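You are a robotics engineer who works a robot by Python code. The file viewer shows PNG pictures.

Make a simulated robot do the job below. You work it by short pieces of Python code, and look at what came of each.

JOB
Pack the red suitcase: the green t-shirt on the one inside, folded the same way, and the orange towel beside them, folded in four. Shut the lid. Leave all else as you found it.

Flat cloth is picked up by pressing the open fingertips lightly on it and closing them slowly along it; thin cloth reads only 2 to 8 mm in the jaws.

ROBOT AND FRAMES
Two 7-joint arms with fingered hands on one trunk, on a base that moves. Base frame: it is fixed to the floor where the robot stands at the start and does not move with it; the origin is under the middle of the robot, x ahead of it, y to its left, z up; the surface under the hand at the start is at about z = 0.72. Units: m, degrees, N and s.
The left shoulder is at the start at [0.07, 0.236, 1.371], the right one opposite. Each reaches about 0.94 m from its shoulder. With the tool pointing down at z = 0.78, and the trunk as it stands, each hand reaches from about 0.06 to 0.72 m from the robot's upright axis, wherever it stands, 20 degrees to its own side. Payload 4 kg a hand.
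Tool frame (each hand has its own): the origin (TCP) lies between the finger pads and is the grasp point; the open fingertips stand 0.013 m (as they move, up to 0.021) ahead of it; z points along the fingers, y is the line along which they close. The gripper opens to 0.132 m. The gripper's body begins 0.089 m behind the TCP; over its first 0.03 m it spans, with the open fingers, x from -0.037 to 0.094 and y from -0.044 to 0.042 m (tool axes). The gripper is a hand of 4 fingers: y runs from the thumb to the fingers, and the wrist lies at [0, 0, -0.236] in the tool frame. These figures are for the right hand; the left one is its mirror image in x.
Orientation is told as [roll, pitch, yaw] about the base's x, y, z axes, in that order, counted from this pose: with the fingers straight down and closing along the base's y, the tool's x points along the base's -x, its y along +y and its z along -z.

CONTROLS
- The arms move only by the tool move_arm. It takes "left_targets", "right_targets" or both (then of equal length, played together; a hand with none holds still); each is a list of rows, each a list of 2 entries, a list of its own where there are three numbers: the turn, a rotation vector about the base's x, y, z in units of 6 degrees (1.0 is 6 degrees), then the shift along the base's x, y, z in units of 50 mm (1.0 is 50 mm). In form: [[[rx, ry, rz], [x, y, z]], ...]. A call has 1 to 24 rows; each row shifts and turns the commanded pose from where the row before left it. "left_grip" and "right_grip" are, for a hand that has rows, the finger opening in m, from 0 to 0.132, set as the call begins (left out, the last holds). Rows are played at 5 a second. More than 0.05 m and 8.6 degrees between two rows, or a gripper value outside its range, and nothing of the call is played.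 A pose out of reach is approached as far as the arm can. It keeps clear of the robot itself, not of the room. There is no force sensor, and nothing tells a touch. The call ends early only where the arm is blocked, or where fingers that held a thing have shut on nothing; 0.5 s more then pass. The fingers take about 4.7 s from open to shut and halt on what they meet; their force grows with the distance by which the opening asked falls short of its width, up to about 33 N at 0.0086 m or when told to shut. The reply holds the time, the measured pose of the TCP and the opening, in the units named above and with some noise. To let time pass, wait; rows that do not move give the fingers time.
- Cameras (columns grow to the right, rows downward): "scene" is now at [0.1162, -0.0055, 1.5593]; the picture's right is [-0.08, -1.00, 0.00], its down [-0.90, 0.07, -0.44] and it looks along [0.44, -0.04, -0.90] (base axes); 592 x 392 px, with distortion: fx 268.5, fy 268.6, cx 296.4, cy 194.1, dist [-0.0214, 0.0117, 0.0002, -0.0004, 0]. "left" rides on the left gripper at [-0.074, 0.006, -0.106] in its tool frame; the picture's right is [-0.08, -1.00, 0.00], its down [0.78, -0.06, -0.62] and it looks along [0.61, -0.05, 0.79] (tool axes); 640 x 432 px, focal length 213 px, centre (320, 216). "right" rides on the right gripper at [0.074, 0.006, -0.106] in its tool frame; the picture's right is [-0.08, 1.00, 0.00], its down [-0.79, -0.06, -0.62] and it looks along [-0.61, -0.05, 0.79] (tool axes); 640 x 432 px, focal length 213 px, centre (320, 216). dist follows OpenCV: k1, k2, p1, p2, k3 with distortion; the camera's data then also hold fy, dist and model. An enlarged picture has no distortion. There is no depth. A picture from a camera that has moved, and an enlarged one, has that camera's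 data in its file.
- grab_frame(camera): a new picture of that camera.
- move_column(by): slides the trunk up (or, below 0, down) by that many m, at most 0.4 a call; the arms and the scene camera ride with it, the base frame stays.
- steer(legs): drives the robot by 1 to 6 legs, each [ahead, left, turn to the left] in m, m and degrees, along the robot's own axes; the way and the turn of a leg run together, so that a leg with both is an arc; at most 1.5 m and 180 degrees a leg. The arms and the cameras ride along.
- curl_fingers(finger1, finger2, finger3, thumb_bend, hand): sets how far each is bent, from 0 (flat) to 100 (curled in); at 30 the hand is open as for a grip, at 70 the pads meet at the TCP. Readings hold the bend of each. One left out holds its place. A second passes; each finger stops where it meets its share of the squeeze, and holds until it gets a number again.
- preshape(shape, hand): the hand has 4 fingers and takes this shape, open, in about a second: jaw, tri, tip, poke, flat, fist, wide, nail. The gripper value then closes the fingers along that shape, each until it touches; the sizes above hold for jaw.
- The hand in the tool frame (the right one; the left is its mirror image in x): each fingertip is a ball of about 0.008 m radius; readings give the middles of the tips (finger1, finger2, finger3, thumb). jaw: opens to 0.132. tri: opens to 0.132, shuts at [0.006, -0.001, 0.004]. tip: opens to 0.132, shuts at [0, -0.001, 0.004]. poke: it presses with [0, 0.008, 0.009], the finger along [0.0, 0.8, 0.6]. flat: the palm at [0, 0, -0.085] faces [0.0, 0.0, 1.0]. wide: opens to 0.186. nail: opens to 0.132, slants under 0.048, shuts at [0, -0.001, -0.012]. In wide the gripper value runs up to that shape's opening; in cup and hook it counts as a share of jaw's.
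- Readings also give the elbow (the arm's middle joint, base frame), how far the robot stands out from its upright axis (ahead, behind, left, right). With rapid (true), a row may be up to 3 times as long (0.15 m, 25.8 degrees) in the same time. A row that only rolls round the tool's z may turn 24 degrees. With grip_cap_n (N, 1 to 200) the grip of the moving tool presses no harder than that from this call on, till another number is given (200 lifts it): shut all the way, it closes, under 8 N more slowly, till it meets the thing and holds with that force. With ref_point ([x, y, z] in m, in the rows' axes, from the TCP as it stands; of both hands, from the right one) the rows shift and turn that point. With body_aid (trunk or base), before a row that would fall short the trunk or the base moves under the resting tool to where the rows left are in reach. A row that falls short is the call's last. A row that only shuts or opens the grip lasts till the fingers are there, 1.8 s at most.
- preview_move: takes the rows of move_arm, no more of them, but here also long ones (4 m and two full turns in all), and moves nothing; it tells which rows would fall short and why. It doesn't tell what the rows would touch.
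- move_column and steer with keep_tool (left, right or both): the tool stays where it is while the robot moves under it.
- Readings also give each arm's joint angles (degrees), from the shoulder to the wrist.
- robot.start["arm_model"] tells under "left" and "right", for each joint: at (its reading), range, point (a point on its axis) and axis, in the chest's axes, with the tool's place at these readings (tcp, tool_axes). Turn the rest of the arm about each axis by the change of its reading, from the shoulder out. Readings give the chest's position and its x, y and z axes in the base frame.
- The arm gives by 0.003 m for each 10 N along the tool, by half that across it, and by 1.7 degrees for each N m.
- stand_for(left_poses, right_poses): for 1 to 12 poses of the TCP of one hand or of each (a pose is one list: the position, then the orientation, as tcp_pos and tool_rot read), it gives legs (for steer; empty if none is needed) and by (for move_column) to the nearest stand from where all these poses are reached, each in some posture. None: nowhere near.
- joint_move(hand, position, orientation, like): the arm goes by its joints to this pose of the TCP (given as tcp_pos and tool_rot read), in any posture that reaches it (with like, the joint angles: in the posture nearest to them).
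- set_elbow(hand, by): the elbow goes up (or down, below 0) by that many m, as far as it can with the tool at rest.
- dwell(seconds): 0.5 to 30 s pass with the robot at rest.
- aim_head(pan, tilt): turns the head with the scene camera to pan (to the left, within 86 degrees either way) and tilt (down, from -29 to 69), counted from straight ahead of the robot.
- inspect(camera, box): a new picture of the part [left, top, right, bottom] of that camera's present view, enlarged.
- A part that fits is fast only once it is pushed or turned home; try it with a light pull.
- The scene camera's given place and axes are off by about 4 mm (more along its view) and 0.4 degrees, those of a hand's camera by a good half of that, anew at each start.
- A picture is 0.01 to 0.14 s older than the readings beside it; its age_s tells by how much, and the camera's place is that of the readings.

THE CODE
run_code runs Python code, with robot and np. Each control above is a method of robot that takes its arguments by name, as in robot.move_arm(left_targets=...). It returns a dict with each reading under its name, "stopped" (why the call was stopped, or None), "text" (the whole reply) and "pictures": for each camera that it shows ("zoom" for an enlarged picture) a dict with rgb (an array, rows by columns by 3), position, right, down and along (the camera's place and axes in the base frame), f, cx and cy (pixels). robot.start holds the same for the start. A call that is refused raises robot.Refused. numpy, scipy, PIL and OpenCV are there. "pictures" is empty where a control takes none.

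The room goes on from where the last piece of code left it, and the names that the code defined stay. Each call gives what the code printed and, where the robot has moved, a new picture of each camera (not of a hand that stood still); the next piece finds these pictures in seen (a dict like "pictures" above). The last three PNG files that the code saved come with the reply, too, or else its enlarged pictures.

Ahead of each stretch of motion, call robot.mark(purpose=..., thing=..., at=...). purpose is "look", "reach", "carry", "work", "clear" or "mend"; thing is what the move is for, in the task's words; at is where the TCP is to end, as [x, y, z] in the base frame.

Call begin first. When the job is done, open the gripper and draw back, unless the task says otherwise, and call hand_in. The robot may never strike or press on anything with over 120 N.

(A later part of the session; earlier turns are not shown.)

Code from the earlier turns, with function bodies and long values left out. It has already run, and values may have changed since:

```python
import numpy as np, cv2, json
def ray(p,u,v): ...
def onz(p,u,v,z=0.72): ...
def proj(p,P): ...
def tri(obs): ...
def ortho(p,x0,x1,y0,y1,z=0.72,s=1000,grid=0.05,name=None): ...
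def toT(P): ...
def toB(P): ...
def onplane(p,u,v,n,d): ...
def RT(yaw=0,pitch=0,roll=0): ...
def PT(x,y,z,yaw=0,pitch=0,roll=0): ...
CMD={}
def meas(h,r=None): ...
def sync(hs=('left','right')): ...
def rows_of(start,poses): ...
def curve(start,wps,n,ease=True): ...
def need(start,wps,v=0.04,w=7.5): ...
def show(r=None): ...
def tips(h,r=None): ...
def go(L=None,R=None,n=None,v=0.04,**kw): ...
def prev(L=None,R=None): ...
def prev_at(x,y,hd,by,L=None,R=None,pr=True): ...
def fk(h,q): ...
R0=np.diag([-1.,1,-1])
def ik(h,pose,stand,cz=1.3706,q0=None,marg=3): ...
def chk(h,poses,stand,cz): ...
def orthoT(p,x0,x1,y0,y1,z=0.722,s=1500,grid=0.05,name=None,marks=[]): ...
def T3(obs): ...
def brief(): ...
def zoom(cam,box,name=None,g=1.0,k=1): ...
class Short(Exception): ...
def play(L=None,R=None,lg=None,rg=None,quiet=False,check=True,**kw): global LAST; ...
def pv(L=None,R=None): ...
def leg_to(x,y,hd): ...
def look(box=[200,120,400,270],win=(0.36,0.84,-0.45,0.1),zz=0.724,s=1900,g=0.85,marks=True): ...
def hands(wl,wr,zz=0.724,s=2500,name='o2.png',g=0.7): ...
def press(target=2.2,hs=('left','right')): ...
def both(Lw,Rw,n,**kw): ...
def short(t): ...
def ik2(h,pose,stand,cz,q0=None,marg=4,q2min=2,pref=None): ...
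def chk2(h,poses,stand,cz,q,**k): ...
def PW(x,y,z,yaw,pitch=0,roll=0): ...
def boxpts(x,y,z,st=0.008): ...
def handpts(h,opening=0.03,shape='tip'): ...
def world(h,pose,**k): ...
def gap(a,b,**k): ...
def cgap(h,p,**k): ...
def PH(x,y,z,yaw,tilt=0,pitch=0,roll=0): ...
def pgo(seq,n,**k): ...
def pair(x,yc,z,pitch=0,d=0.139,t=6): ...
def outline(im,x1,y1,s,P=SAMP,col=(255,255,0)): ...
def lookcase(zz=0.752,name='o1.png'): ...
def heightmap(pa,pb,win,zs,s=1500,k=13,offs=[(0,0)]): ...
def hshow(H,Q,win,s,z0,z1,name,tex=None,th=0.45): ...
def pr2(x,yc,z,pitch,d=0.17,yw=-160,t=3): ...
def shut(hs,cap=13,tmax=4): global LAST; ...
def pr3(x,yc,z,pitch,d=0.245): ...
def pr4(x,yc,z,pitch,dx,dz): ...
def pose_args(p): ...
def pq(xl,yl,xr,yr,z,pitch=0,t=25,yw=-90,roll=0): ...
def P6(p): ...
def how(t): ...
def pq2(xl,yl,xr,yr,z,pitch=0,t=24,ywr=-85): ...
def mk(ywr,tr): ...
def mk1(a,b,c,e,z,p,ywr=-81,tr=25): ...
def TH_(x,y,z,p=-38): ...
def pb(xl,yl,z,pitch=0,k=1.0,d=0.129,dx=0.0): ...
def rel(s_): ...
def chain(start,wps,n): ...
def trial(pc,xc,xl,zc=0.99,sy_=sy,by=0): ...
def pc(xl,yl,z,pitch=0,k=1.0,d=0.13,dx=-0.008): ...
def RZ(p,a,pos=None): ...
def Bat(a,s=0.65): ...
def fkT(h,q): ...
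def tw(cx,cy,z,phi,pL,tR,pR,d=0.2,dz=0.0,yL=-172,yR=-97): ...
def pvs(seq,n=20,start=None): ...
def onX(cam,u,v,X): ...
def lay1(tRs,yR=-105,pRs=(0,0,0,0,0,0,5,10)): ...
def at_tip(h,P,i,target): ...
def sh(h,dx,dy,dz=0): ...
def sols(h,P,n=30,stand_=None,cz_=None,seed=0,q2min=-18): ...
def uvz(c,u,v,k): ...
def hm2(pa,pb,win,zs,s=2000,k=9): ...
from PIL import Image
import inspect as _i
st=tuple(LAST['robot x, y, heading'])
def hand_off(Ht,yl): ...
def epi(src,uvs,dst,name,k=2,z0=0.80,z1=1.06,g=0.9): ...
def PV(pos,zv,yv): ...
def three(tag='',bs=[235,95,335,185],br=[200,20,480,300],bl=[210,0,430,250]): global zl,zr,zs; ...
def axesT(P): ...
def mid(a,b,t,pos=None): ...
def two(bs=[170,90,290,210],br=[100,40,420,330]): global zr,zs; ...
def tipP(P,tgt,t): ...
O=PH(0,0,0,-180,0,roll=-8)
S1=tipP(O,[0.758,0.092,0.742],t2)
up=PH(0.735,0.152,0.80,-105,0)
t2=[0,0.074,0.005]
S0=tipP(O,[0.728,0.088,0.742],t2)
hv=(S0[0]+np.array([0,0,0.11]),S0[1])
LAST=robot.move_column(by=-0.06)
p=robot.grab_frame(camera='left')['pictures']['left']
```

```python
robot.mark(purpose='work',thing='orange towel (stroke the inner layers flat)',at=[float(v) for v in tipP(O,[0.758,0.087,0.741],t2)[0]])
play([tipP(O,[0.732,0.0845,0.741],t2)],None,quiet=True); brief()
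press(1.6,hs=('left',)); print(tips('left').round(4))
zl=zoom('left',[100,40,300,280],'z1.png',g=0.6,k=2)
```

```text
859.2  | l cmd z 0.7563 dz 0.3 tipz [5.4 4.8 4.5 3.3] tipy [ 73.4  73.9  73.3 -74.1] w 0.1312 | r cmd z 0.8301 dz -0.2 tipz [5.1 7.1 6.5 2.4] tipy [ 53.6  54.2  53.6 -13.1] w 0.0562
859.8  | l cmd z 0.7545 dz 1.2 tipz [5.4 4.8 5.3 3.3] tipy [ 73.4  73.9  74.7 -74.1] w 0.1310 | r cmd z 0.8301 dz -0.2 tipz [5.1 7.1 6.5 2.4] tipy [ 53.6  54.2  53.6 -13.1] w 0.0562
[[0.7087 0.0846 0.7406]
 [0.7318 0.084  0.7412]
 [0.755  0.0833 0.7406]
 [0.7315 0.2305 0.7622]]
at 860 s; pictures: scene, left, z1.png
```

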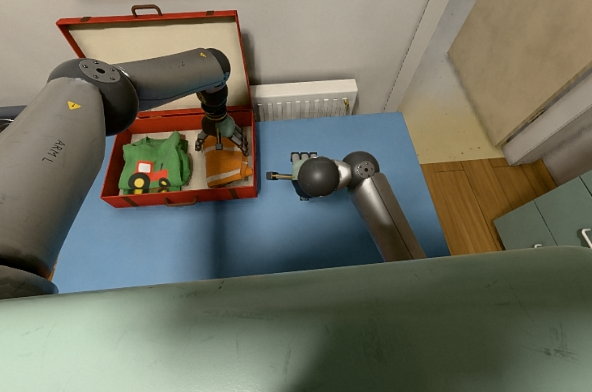

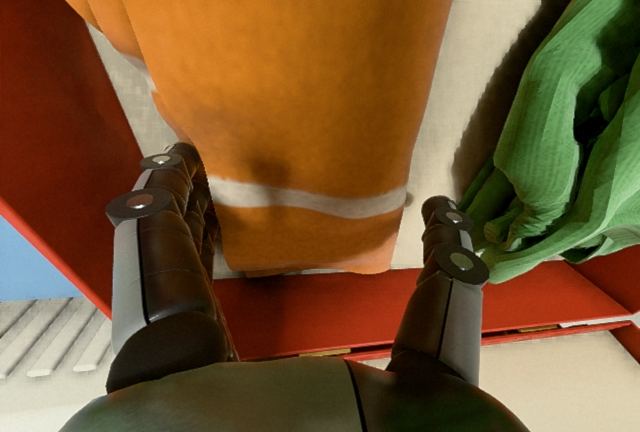

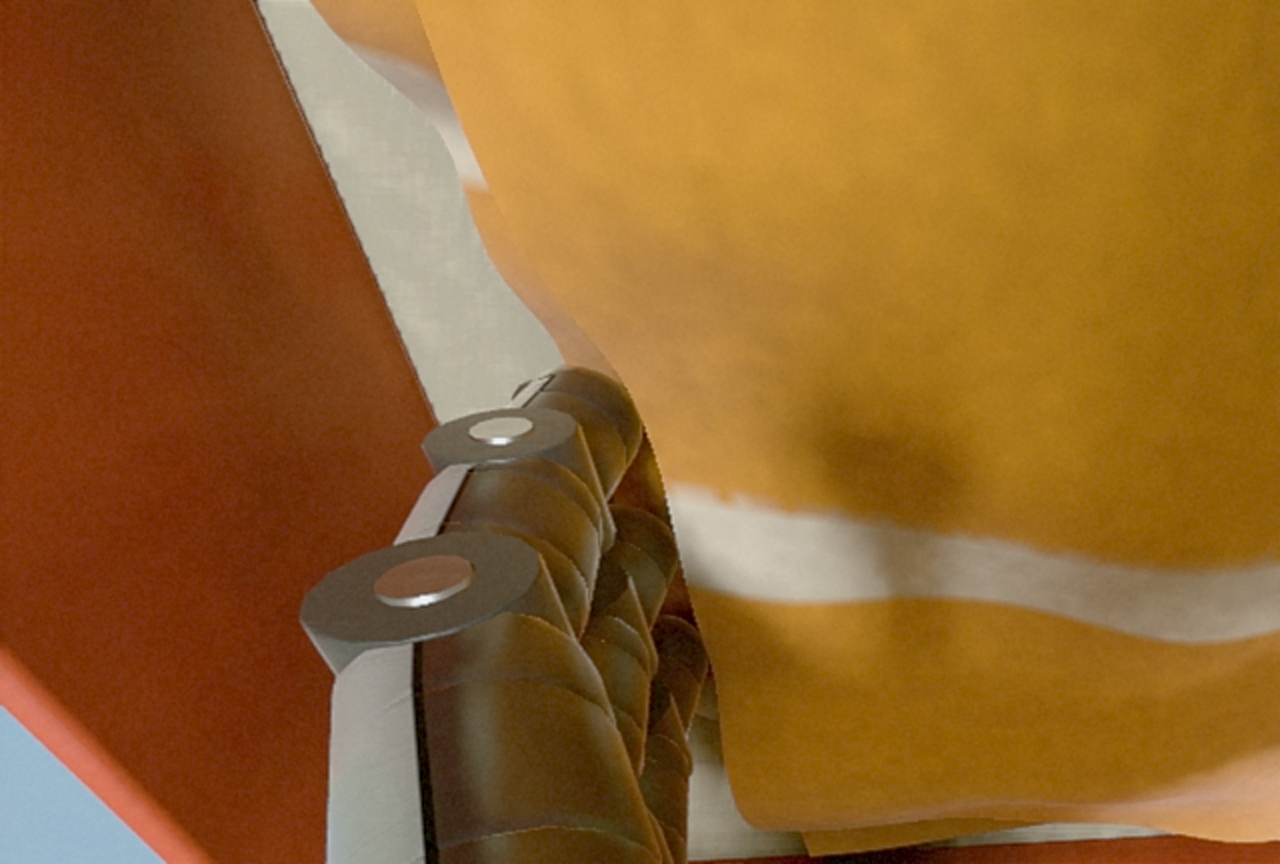

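```python
go([sh('left',0.024,-0.001,-0.0005)],None,n=5); brief(); print(tips('left').round(4))
zl=zoom('left',[60,0,300,290],'z1.png',g=0.6,k=2)
zs=zoom('scene',[200,115,275,195],'z2.png',g=0.6,k=2)
```

```text
t 861.3 stopped None base [0.0874, -0.0131, 8.0] chest z 1.2743
  left T [0.757  0.1551 0.7541] rpy [ -7.5  -0.1 179.9] err mm [ 1.1 -0.8  0.1] w 0.1307 bend [30.0, 30.0, 30.0, 31.0] q [75.2, -5.5, -137.0, 18.4, -61.5, 29.4, 38.5]
  right T [ 0.5491 -0.0814  0.8301] rpy [ 28.1   5.  -91.9] err mm [-0.4 -0.8  0. ] w 0.0562 bend [42.0, 42.0, 42.0, 67.0] q [3.4, 4.6, -21.8, 116.9, -71.8, -91.9, 97.2]
861.3  | l cmd z 0.7540 dz 0.1 tipz [5.6 4.8 4.7 3. ] tipy [ 73.5  73.9  73.9 -75.3] w 0.1307 | r cmd z 0.8301 dz 0.0 tipz [5.1 7.1 6.5 2.4] tipy [ 53.6  54.2  53.6 -13.1] w 0.0562
[[0.7331 0.083  0.739 ]
 [0.7567 0.0824 0.7397]
 [0.7803 0.0824 0.7398]
 [0.757  0.2301 0.761 ]]
at 861 s; pictures: scene, left, z1.png, z2.png
```

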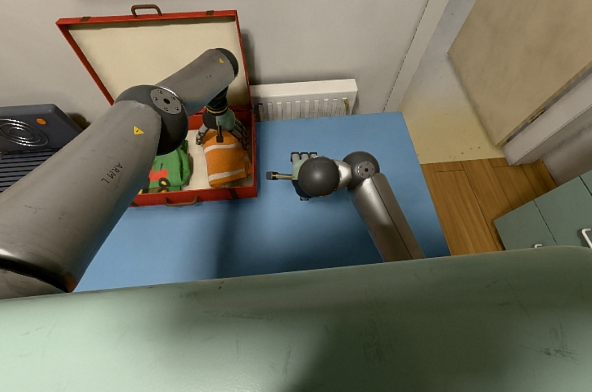

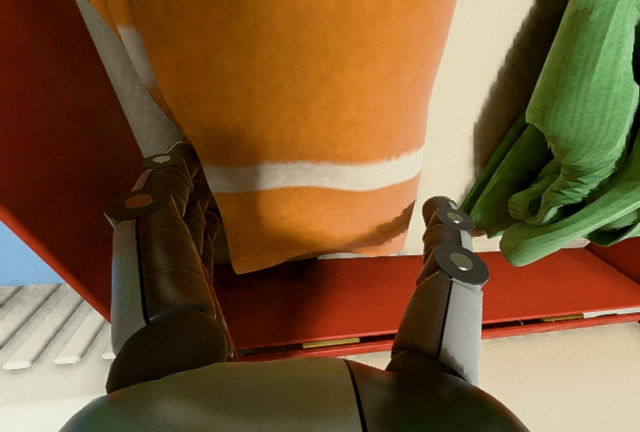

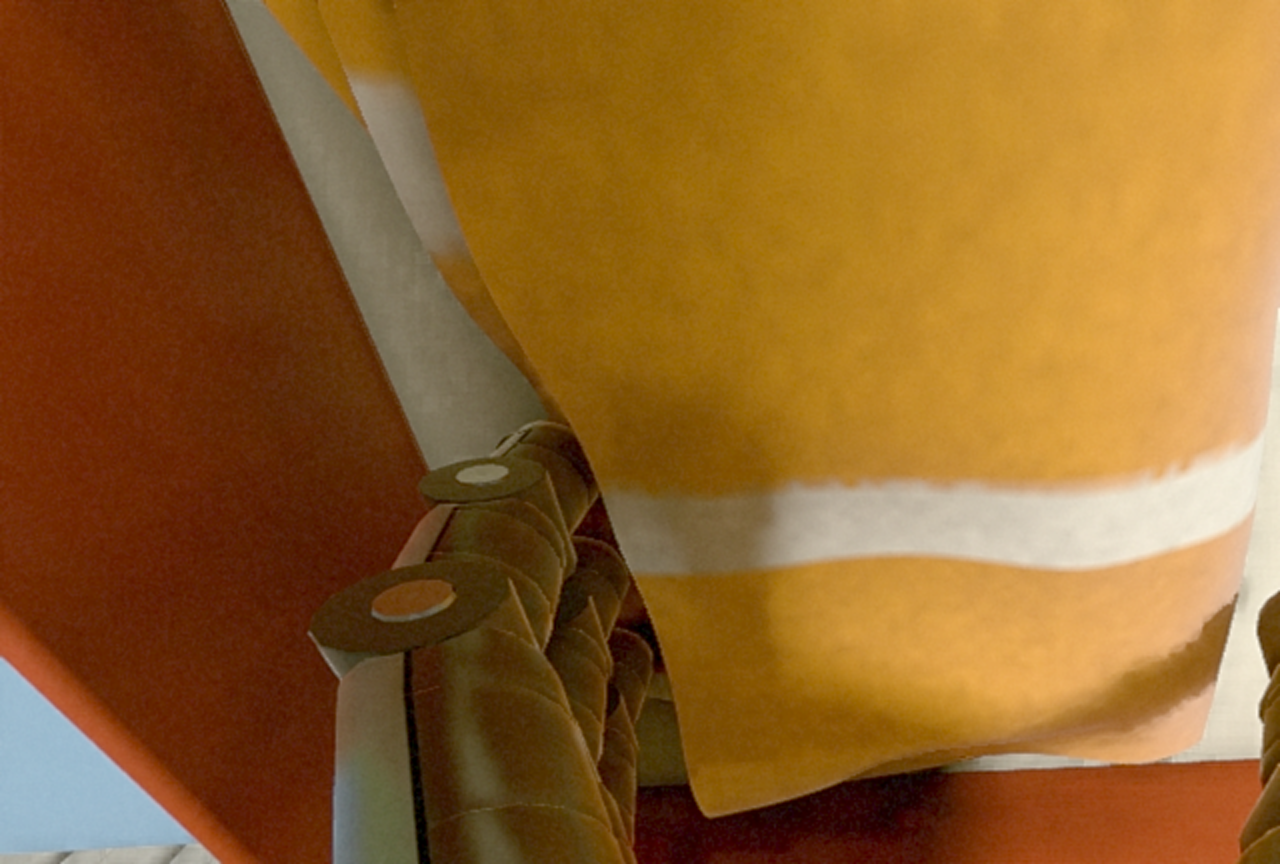

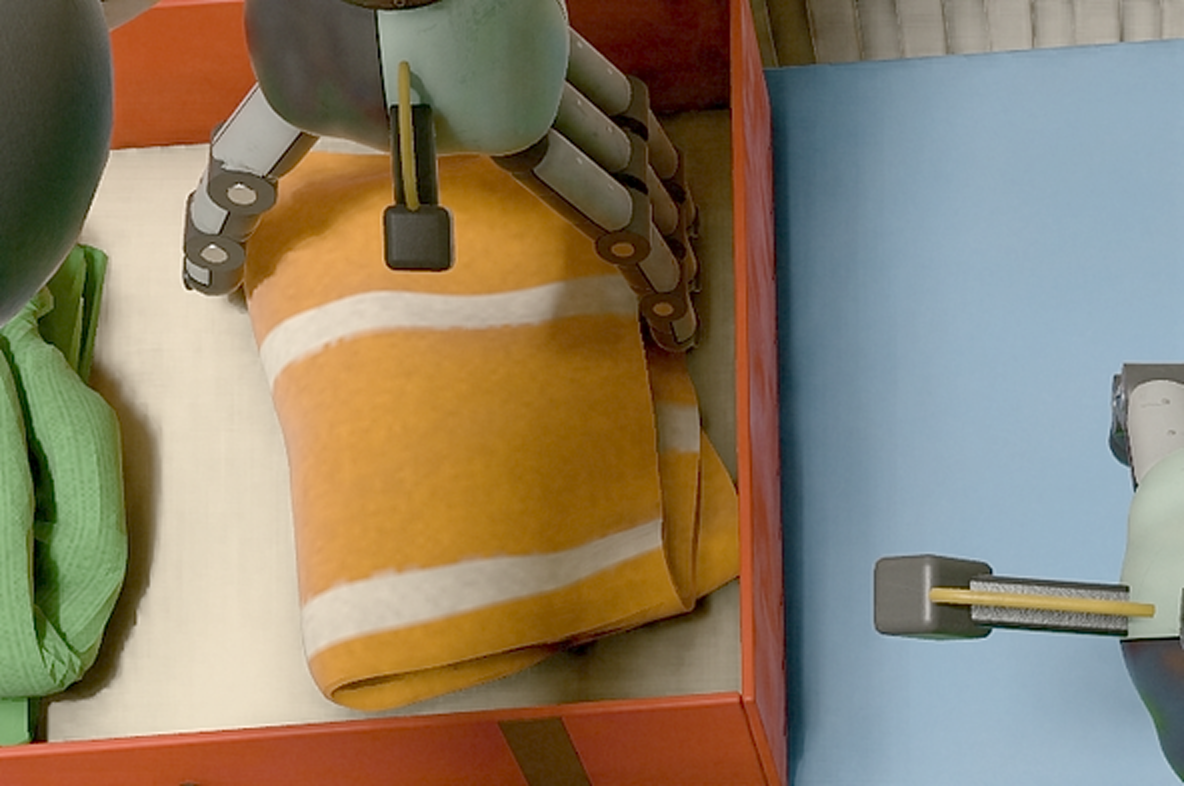

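```python
robot.mark(purpose='clear',thing='orange towel',at=[float(v) for v in toB([0.70,0.2,0.90])])
go([sh('left',-0.001,-0.002,0.02),sh('left',-0.025,0.0,0.07),PH(0.68,0.19,0.87,-165,0,roll=-3)],None,n=8)
p=robot.grab_frame(camera='left')['pictures']['left']
Image.fromarray((255*(p['rgb']/255)**0.7).astype(np.uint8)).resize((1280,864),Image.LANCZOS).save('l.png')
zs=zoom('scene',[190,115,275,200],'z2.png',g=0.7,k=2)
zc=lookcase(0.742,'o1.png')
```

```text
t 863.3 stopped None base [0.0874, -0.0131, 8.0] chest z 1.2745
  left T [0.6802 0.1904 0.8699] rpy [  -2.9   -0.1 -165.1] err mm [ 0.2  0.4 -0.1] w 0.131 bend [30.0, 30.0, 30.0, 31.0] q [93.7, 27.7, -114.0, 77.9, -71.4, 6.5, 65.8]
  right T [ 0.5497 -0.0809  0.8302] rpy [ 28.1   4.9 -91.9] err mm [ 0.1 -0.2  0.1] w 0.0562 bend [42.0, 42.0, 42.0, 67.0] q [3.4, 4.6, -21.8, 116.9, -72.0, -91.9, 97.3]
at 863 s; pictures: scene, left, l.png, z2.png, o1.png
```

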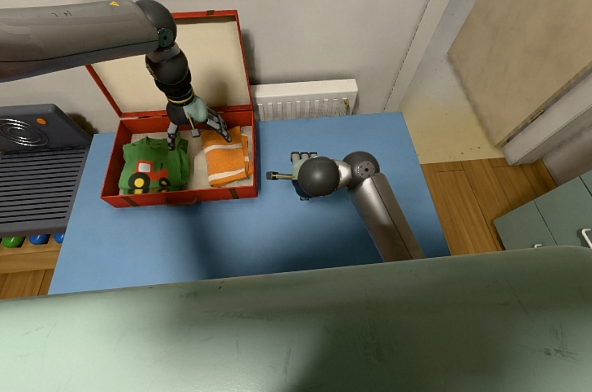

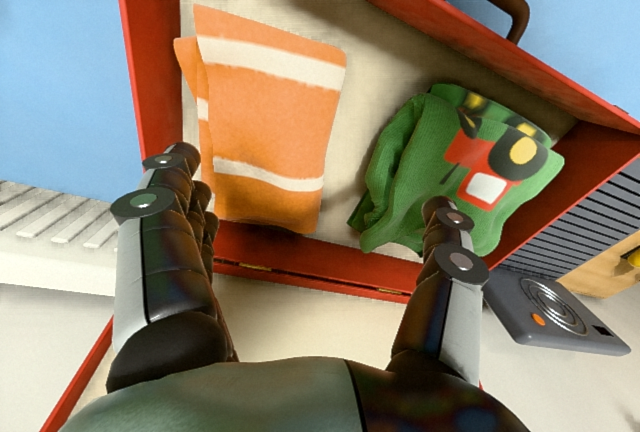

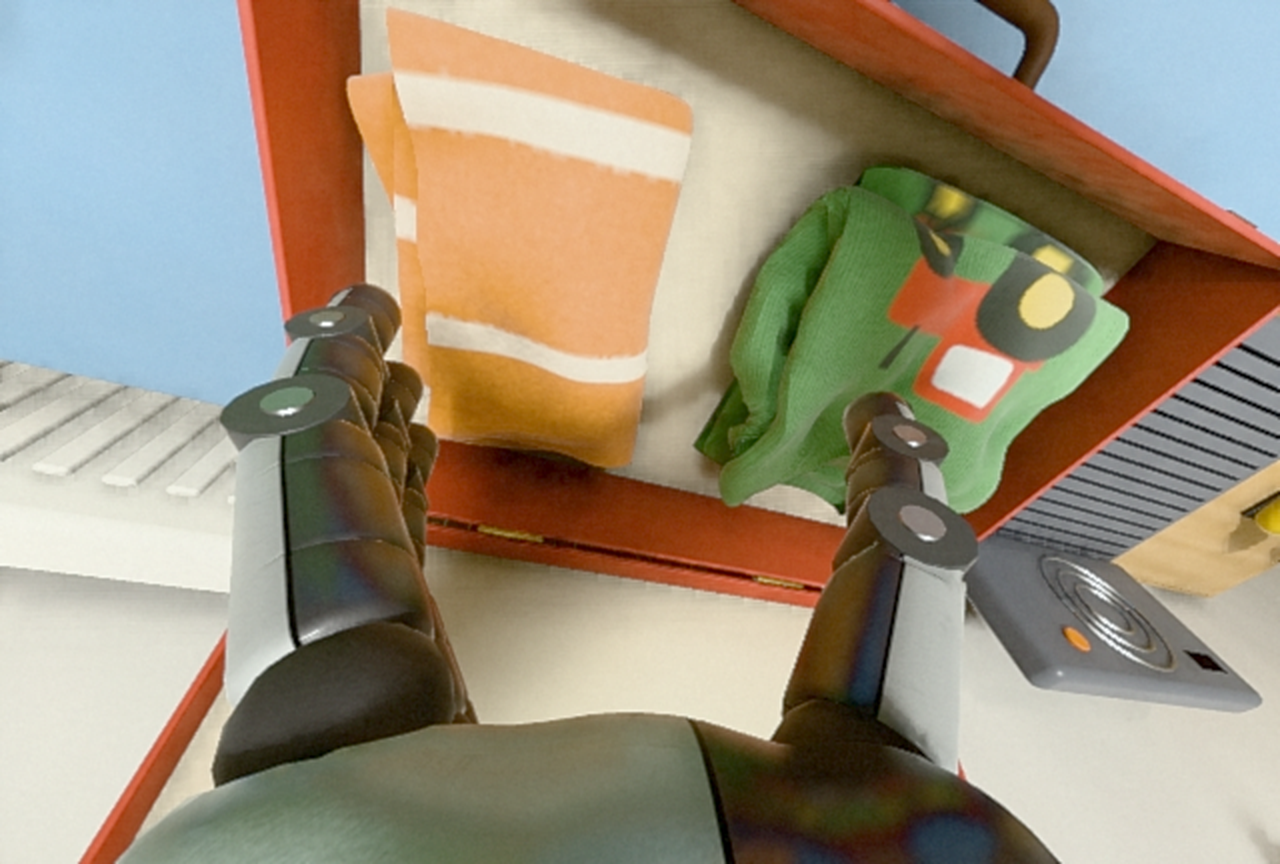

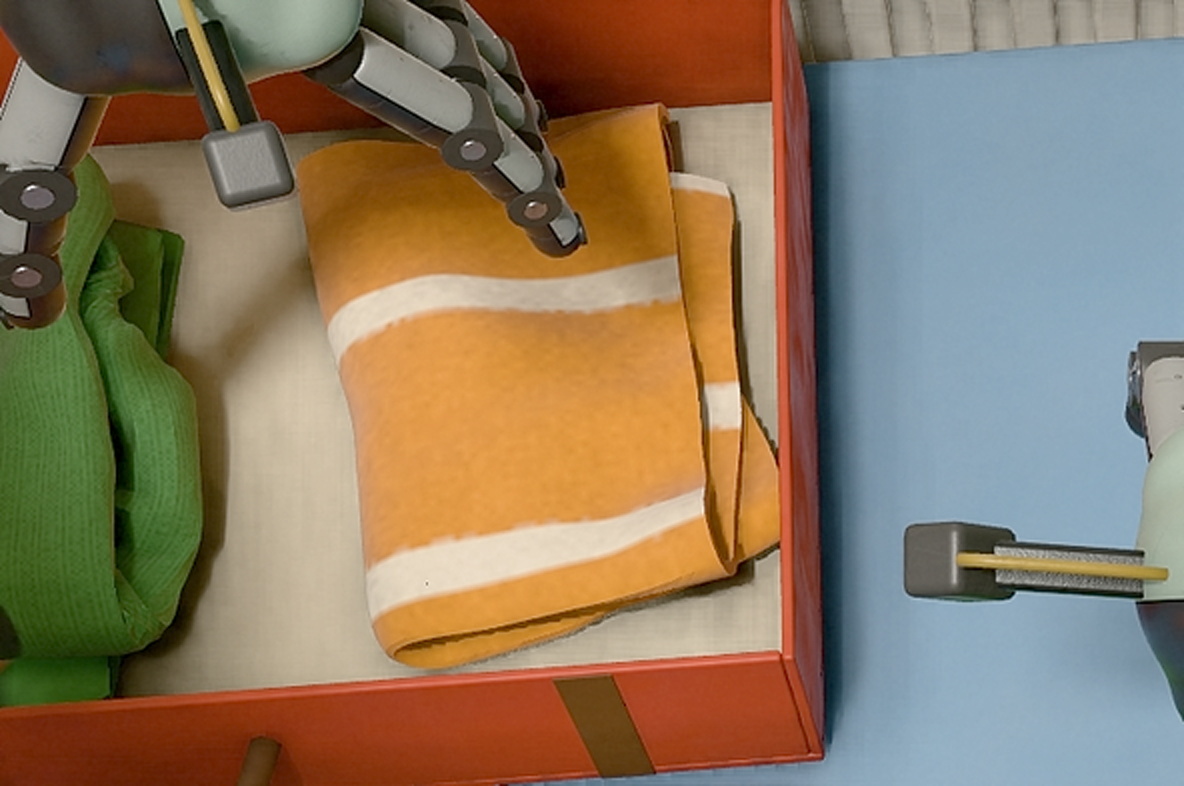

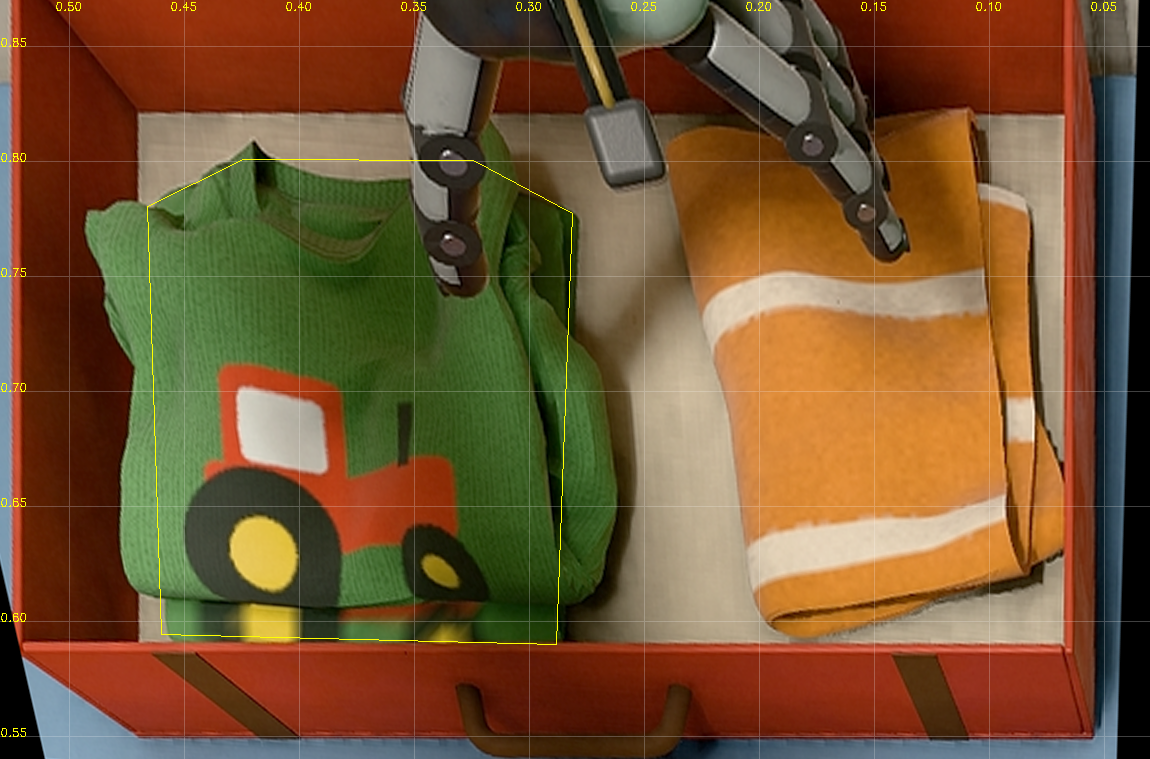

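```python
for nm,a,b in (('A tube end',(730,575),(390,12)),('stripe1 right',(702,492),(410,126)),('stripe1 left',(368,570),(680,178)),('stripe2 right',(682,298),(427,315)),('stripe2 left',(340,360),(645,353)),('far left',(300,160),(628,462)),('inner stripe',(740,428),(395,197))):
    print(nm,T3([(zs,a[0]/2,a[1]/2),(p,b[0]/2,b[1]/2)]))
zh=zoom('scene',[105,0,195,50],'z1.png',g=0.8,k=2)
print(LAST['head pan, tilt'])
```

```text
A tube end (array([0.6146, 0.0797, 0.7557]), array([0.0034, 0.0034]))
stripe1 right (array([0.6464, 0.0883, 0.7584]), array([0.004, 0.004]))
stripe1 left (array([0.6307, 0.2013, 0.7451]), array([0.0025, 0.0025]))
stripe2 right (array([0.7275, 0.0967, 0.7567]), array([0.0037, 0.0037]))
stripe2 left (array([0.7294, 0.2212, 0.7279]), array([0.0033, 0.0033]))
far left (array([0.7139, 0.1974, 0.8552]), array([0.0013, 0.0013]))
inner stripe (array([0.6787, 0.0779, 0.7463]), array([0.0038, 0.0038]))
[-4.7, 63.9]
at 863 s; pictures: z1.png
```

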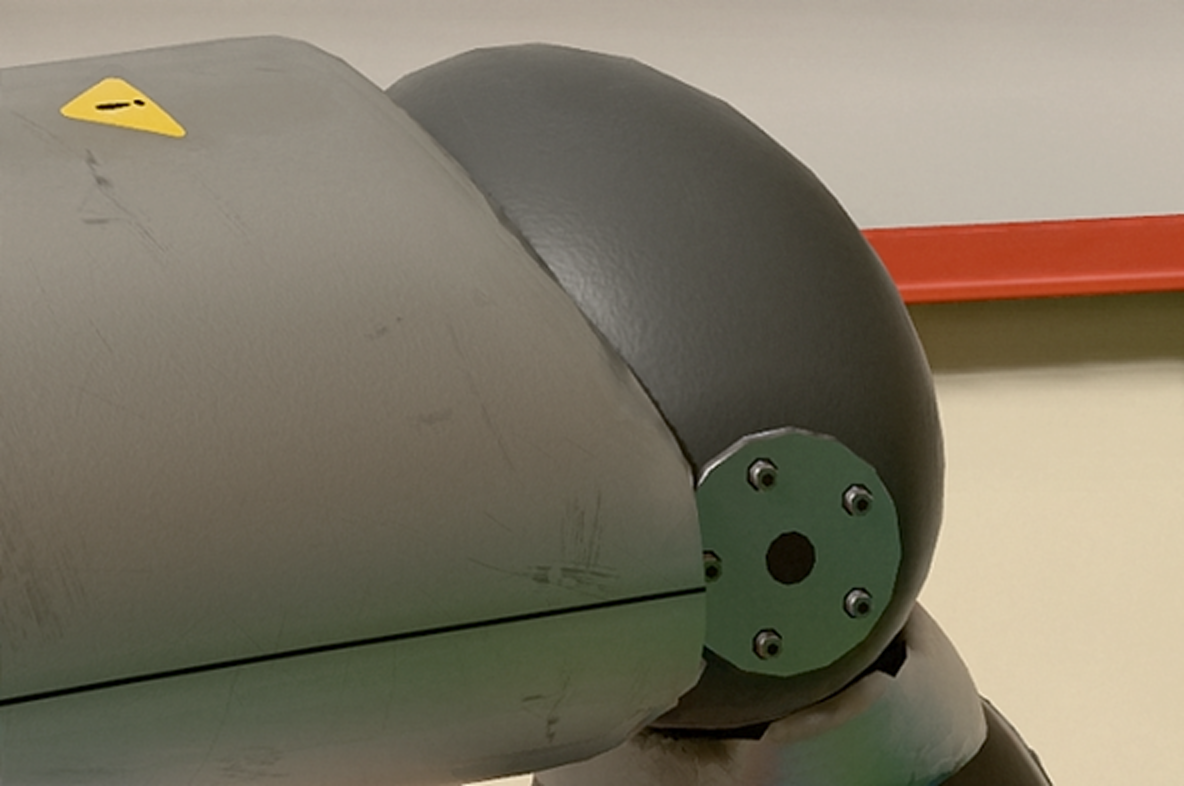

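```python
sc=robot.grab_frame(camera='scene')['pictures']['scene']
for zz in (1.08,1.10,1.12): print(zz,toT(onz(sc,145,5.5,zz)).round(3))
st=tuple(LAST['robot x, y, heading']); cz=LAST['chest position'][2]
HG=np.array([0.845,0.795])
def lidpose(ang,roll,r=0.312,y=0.272,off=0.005,yaw=-90,tilt=0):
    a=np.radians(ang); b=np.array([HG[0]-r*np.cos(a),y,HG[1]+r*np.sin(a)])
    P=PH(*b,yaw,tilt,roll=roll); z=P[1].as_matrix()@R0[:,2]
    return (P[0]+off*z,P[1])
for r0,r1 in ((25,75),(25,60),(30,50)):
    A=[lidpose(a,r0+(r1-r0)*(102-a)/100) for a in (102,85,68,51,34,17,2)]
    pre=[PH(0.72,0.25,1.08,-110,0,roll=15),PH(0.86,0.272,1.17,-90,0,roll=r0)]
    print(r0,r1,pv(pre+A,None)); chk2('left',pre+A,st,cz,LAST['left_joint angles'],q2min=-10)
```

```text
1.08 [0.927 0.277 1.08 ]
1.1 [0.889 0.261 1.1  ]
1.12 [0.851 0.245 1.12 ]
25 75 every row is in reach
   [0.72 0.25 1.08] [ 109.   45. -100.   88.  -80.    7.  114.] 0.0 0.0 elbow [0.32 0.46 0.08]
   [0.86  0.272 1.17 ] [ 113.   26. -106.   50.  -76.    9.  115.] 0.0 0.0 elbow [0.37 0.36 0.12]
   [0.912  0.272  1.0957] [ 105.   14. -119.   27.  -65.   22.  111.] 0.0 0.0 elbow [0.4  0.29 0.07]
   [0.8206 0.272  1.1016] [ 114.   43. -113.   85.  -61.   -4.  132.] 0.0 0.0 elbow [0.32 0.45 0.1 ]
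   [0.7315 0.272  1.0806] [ 115.   59. -114.  114.  -58.  -23.  141.] 0.0 0.0 elbow [0.26 0.52 0.08]
   [0.6525 0.272  1.0343] [ 110.   72. -118.  133.  -46.  -44.  136.] 0.0 0.0 elbow [0.2  0.56 0.03]
   [0.5906 0.272  0.9669] [  85.   80. -134.  139.   30.  -55.   72.] 0.0 0.0 elbow [ 0.15  0.57 -0.03]
   [0.5513 0.272  0.8843] [  52.   64. -131.  127.   80.  -39.   42.] 0.0 0.0 elbow [ 0.19  0.54 -0.12]
   [0.538  0.272  0.8046] [  23.   57. -106.  107.   80.  -24.   45.] 0.0 0.0 elbow [ 0.14  0.51 -0.2 ]
25 60 every row is in reach
   [0.72 0.25 1.08] [ 109.   45. -100.   88.  -80.    7.  114.] 0.0 0.0 elbow [0.32 0.46 0.08]
   [0.86  0.272 1.17 ] [ 113.   26. -106.   50.  -76.    9.  115.] 0.0 0.0 elbow [0.37 0.36 0.12]
   [0.912  0.272  1.0957] [ 105.   14. -119.   27.  -65.   22.  111.] 0.0 0.0 elbow [0.4  0.29 0.07]
   [0.8204 0.272  1.1015] [ 114.   41. -113.   82.  -63.   -1.  131.] 0.0 0.0 elbow [0.33 0.44 0.1 ]
   [0.7311 0.272  1.0803] [ 116.   56. -113.  110.  -62.  -16.  141.] 0.0 0.0 elbow [0.27 0.51 0.09]
   [0.6521 0.272  1.0338] [ 113.   68. -117.  130.  -57.  -33.  144.] 0.0 0.0 elbow [0.22 0.55 0.05]
   [0.5901 0.272  0.9662] [ 100.   79. -126.  139.  -27.  -53.  119.] 0.0 0.0 elbow [ 0.16  0.57 -0.  ]
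   [0.5507 0.272  0.8833] [  69.   72. -136.  133.   51.  -51.   61.] 0.0 0.0 elbow [ 0.18  0.56 -0.06]
   [0.5375 0.272  0.8034] [  52.   59. -136.  117.   73.  -43.   55.] 0.0 0.0 elbow [ 0.21  0.52 -0.14]
30 50 every row is in reach
   [0.72 0.25 1.08] [ 109.   45. -100.   88.  -80.    7.  114.] 0.0 0.0 elbow [0.32 0.46 0.08]
   [0.86  0.272 1.17 ] [ 112.   33. -102.   61.  -73.    2.  119.] 0.0 0.0 elbow [0.36 0.4  0.11]
   [0.9124 0.272  1.0959] [ 104.   24. -106.   43.  -64.    6.  113.] 0.0 0.0 elbow [0.39 0.35 0.07]
   [0.8206 0.272  1.1016] [ 108.   44. -103.   84.  -66.   -8.  129.] 0.0 0.0 elbow [0.33 0.46 0.08]
   [0.7311 0.272  1.0803] [ 108.   57. -103.  109.  -66.  -18.  139.] 0.0 0.0 elbow [0.27 0.51 0.06]
   [0.6519 0.272  1.0337] [ 105.   68. -106.  128.  -63.  -31.  144.] 0.0 0.0 elbow [0.22 0.55 0.03]
   [0.5898 0.272  0.9658] [  95.   76. -113.  138.  -46.  -47.  133.] 0.0 0.0 elbow [ 0.18  0.57 -0.  ]
   [0.5503 0.272  0.8828] [  76.   78. -127.  135.   14.  -55.   86.] 0.0 0.0 elbow [ 0.15  0.57 -0.04]
   [0.537  0.272  0.8027] [  60.   66. -133.  123.   48.  -50.   68.] 0.0 0.0 elbow [ 0.2   0.54 -0.1 ]
at 863 s; pictures: scene
```

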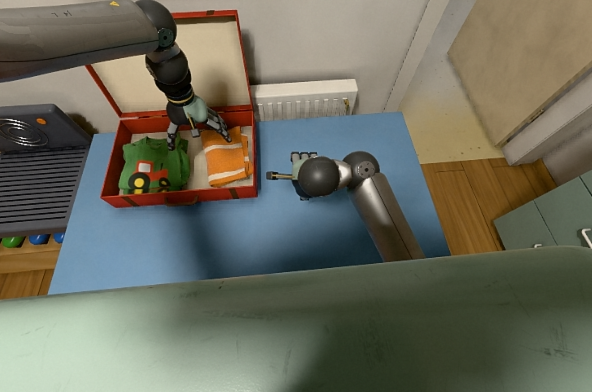

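```python
robot.mark(purpose='look',thing='suitcase lid and the wall above it',at=[float(v) for v in CMD['left'][0]])
LAST=robot.aim_head(pan=12,tilt=41)
sc=robot.grab_frame(camera='scene')['pictures']['scene']
Image.fromarray(sc['rgb']).resize((1184,784),Image.LANCZOS).save('s.png')
```

```text
at 865 s; pictures: scene, s.png
```

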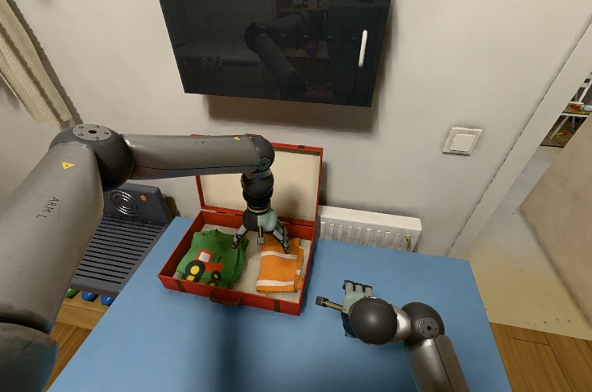

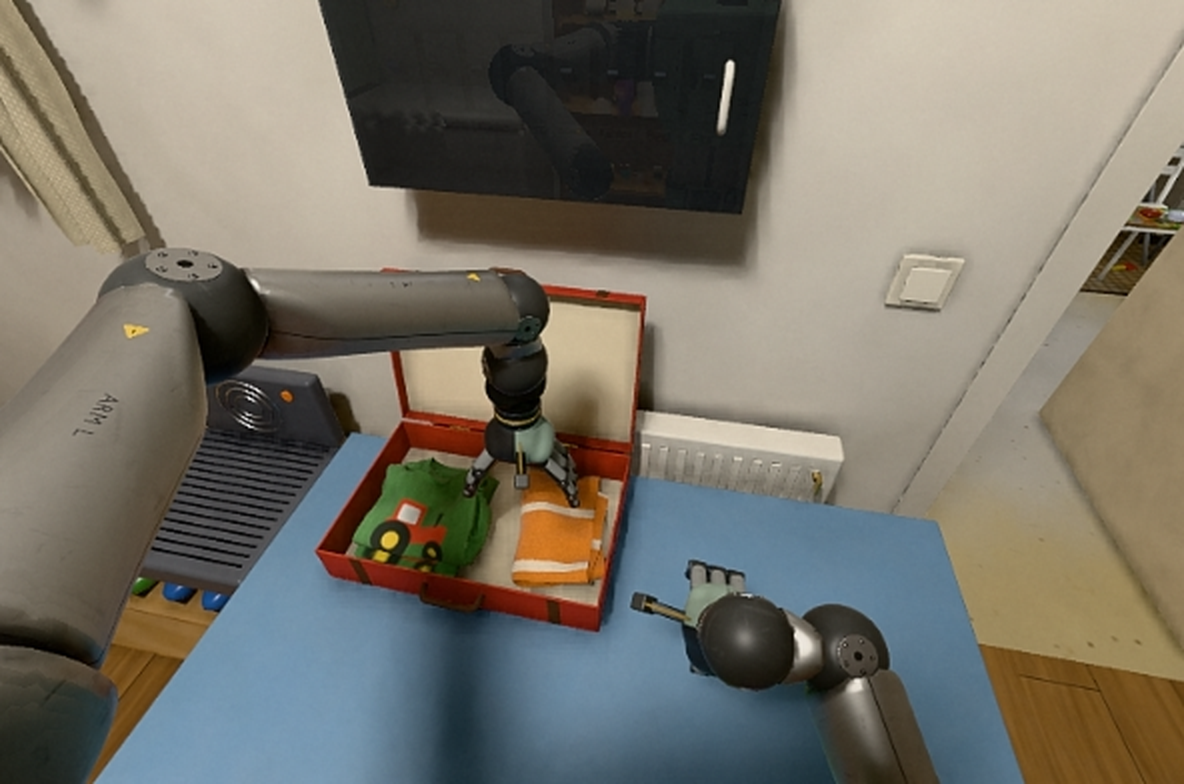

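```python
zcb=zoom('scene',[170,0,400,140],'z1.png',g=0.45,k=2)
el=toT(np.array(LAST['left_elbow'])); print('elbow',el)
wr=toT(meas('left')[0]+meas('left')[1].as_matrix()@R0@np.array([0,0,-0.236])); print('wrist',wr)
C0=toT(sc['position']); print('cam',C0)
for d in (0.80,0.85,0.90,0.95,1.0,1.05):
    q=proj(zcb,np.array([toB([2*d-el[0],el[1],el[2]]),toB([2*d-wr[0],wr[1],wr[2]])]))*2
    print(d,q.round(0).tolist(),'bottom edge',toT(onX(sc,185,92,d)).round(3) if False else '',end=' ')
    o=[]
    for uv in ((185,92),(371,106.5)):
        a=toT(onz(sc,uv[0],uv[1],1.0)); t=(d-C0[0])/(a[0]-C0[0]); o.append((C0+t*(a-C0)).round(3))
    print(o)
```

```text
elbow [0.4755 0.3443 1.282 ]
wrist [0.6835 0.1789 1.1059]
cam [ 0.2216 -0.008   1.4927]
0.8 [[392.0, 268.0], [578.0, 707.0]] bottom edge  [array([0.8  , 0.387, 1.253]), array([ 0.8  , -0.052,  1.254])]
0.85 [[443.0, 233.0], [616.0, 632.0]] bottom edge  [array([0.85 , 0.421, 1.232]), array([ 0.85 , -0.056,  1.234])]
0.9 [[486.0, 203.0], [649.0, 568.0]] bottom edge  [array([0.9  , 0.455, 1.211]), array([ 0.9  , -0.06 ,  1.213])]
0.95 [[523.0, 176.0], [676.0, 514.0]] bottom edge  [array([0.95 , 0.489, 1.191]), array([ 0.95 , -0.063,  1.193])]
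1.0 [[555.0, 154.0], [700.0, 467.0]] bottom edge  [array([1.   , 0.523, 1.17 ]), array([ 1.   , -0.067,  1.172])]
1.05 [[583.0, 134.0], [721.0, 426.0]] bottom edge  [array([1.05 , 0.557, 1.149]), array([ 1.05 , -0.071,  1.151])]
at 865 s; pictures: z1.png
```

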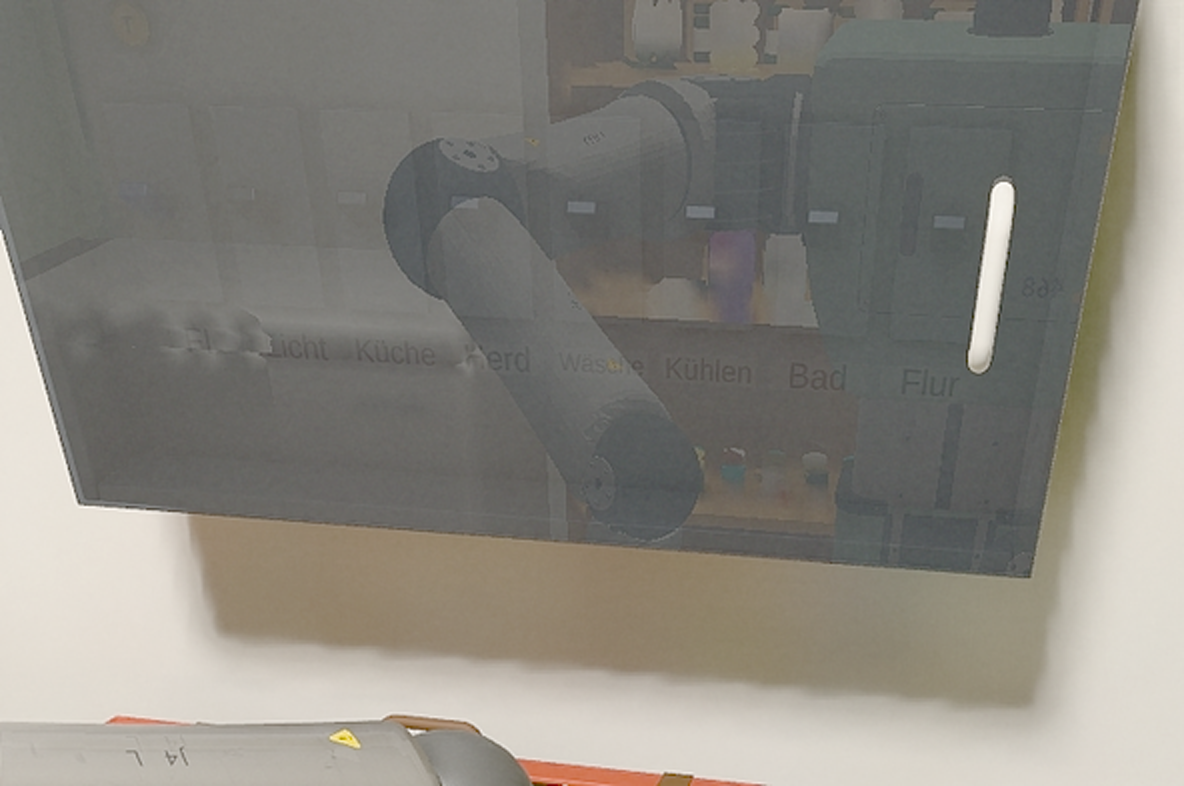

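```python
robot.mark(purpose='reach',thing='handle of the suitcase lid',at=[float(v) for v in toB([0.90,0.272,1.10])])
W=[PH(0.71,0.235,1.0,-118,0,roll=25),PH(0.80,0.272,1.11,-90,0,roll=55)]
print(pv(W,None))
go(W,None,n=17,lg=0.04)
p1=robot.grab_frame(camera='left')['pictures']['left']
Image.fromarray((255*(p1['rgb']/255)**0.9).astype(np.uint8)).resize((1280,864),Image.LANCZOS).save('l.png')
sc=robot.grab_frame(camera='scene')['pictures']['scene']
zs=zoom('scene',[180,80,340,186],'z1.png',g=0.7,k=2)
```

```text
every row is in reach
t 869.1 stopped None base [0.0874, -0.0131, 8.0] chest z 1.2737
  left T [0.8004 0.2718 1.1091] rpy [ 55.   0. -90.] err mm [ 0.4 -0.1 -0.9] w 0.0403 bend [58.0, 58.0, 58.0, 58.0] q [98.0, 59.9, -94.9, 108.0, -49.1, -34.4, 126.1]
  right T [ 0.5495 -0.0804  0.8303] rpy [ 28.1   4.9 -91.9] err mm [-0.2  0.2  0.2] w 0.0562 bend [42.0, 42.0, 42.0, 67.0] q [3.3, 4.3, -21.5, 116.9, -72.1, -92.0, 97.0]
at 869 s; pictures: scene, left, l.png, z1.png
```

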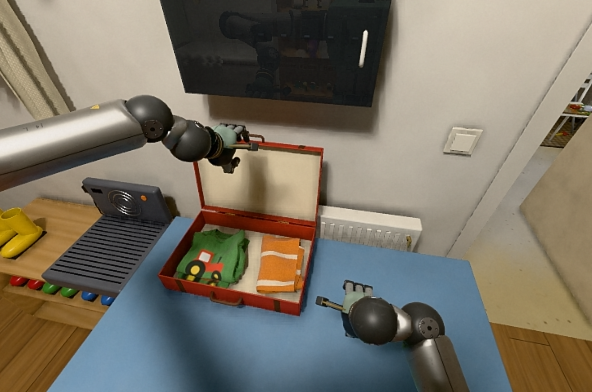

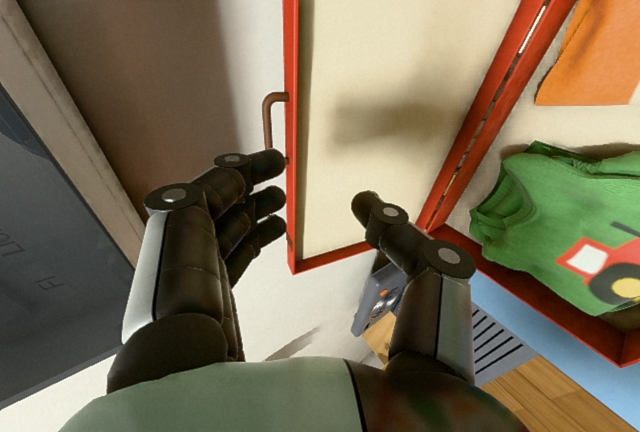

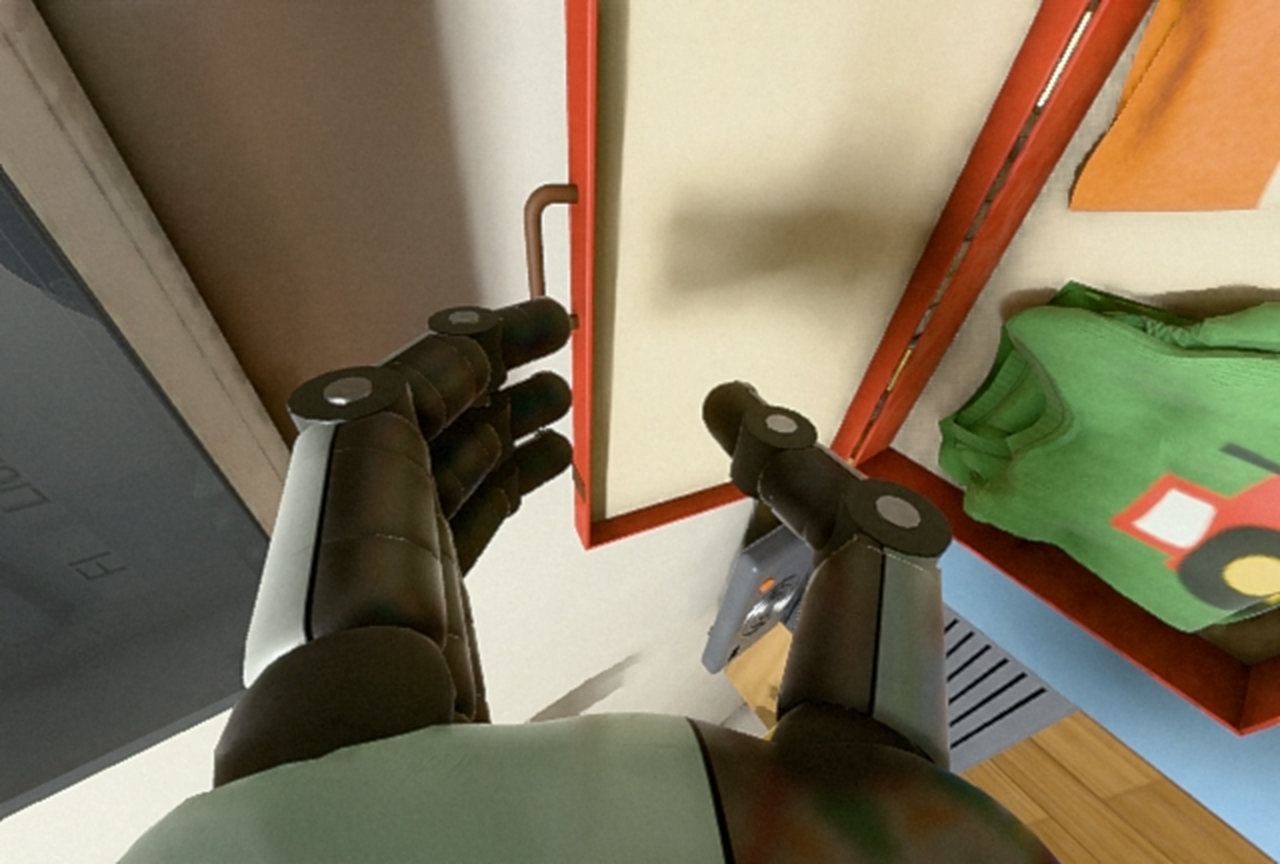

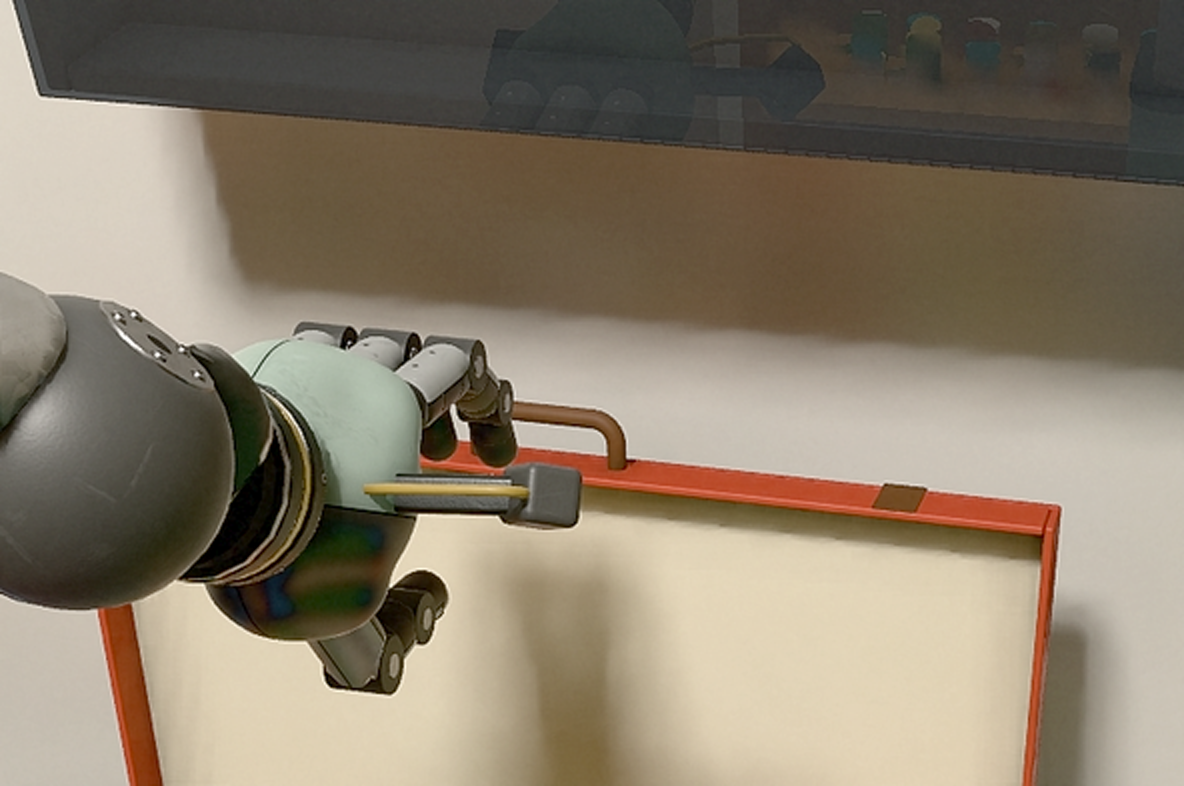

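```python
zl=zoom('left',[230,70,340,180],'z2.png',g=0.9,k=2)
print('foot R',T3([(zs,617/2,467/2),(p1,576/2,194/2)]))
print('bend R',T3([(zs,612/2,423/2),(p1,538/2,199/2)]))
sc0=zcb
print('lid corner L (outer top)',T3([(zcb,108/2,722/2),(p1,588/2,547/2)]))
print('box corner L',T3([(zs,42/2,96/2),(p1,290/2,668/2)]))
def lineY(cam,u,v):
    c=toT(cam['position']); a=toT(onz(cam,u,v,c[2]-0.1)) if ray(cam,u,v)[2]<0 else toT(onz(cam,u,v,c[2]+0.1)); return c,(a-c)
def cross(o1,o2):
    (c1,d1),(c2,d2)=lineY(*o1),lineY(*o2)
    t=np.linalg.solve(np.c_[d1[[0,2]],-d2[[0,2]]],(c2-c1)[[0,2]]); return (c1+t[0]*d1)[[0,2]].round(4)
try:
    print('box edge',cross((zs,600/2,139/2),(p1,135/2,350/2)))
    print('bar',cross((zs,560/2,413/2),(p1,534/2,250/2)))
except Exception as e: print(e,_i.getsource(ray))
zh=zoom('scene',[190,195,330,240],'z3.png',g=0.7,k=2)
```

```text
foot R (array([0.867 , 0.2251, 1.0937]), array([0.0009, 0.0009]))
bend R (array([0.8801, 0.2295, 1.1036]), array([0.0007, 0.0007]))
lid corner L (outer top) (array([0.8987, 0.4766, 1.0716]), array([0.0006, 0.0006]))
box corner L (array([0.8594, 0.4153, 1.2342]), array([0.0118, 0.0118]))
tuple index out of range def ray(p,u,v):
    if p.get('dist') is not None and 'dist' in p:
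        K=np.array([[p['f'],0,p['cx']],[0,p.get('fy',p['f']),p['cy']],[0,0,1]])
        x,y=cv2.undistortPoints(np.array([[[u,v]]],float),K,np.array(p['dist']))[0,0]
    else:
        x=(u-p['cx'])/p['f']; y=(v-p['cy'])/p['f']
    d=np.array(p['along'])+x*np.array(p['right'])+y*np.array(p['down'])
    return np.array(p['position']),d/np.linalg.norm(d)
at 869 s; pictures: z2.png, z3.png
```

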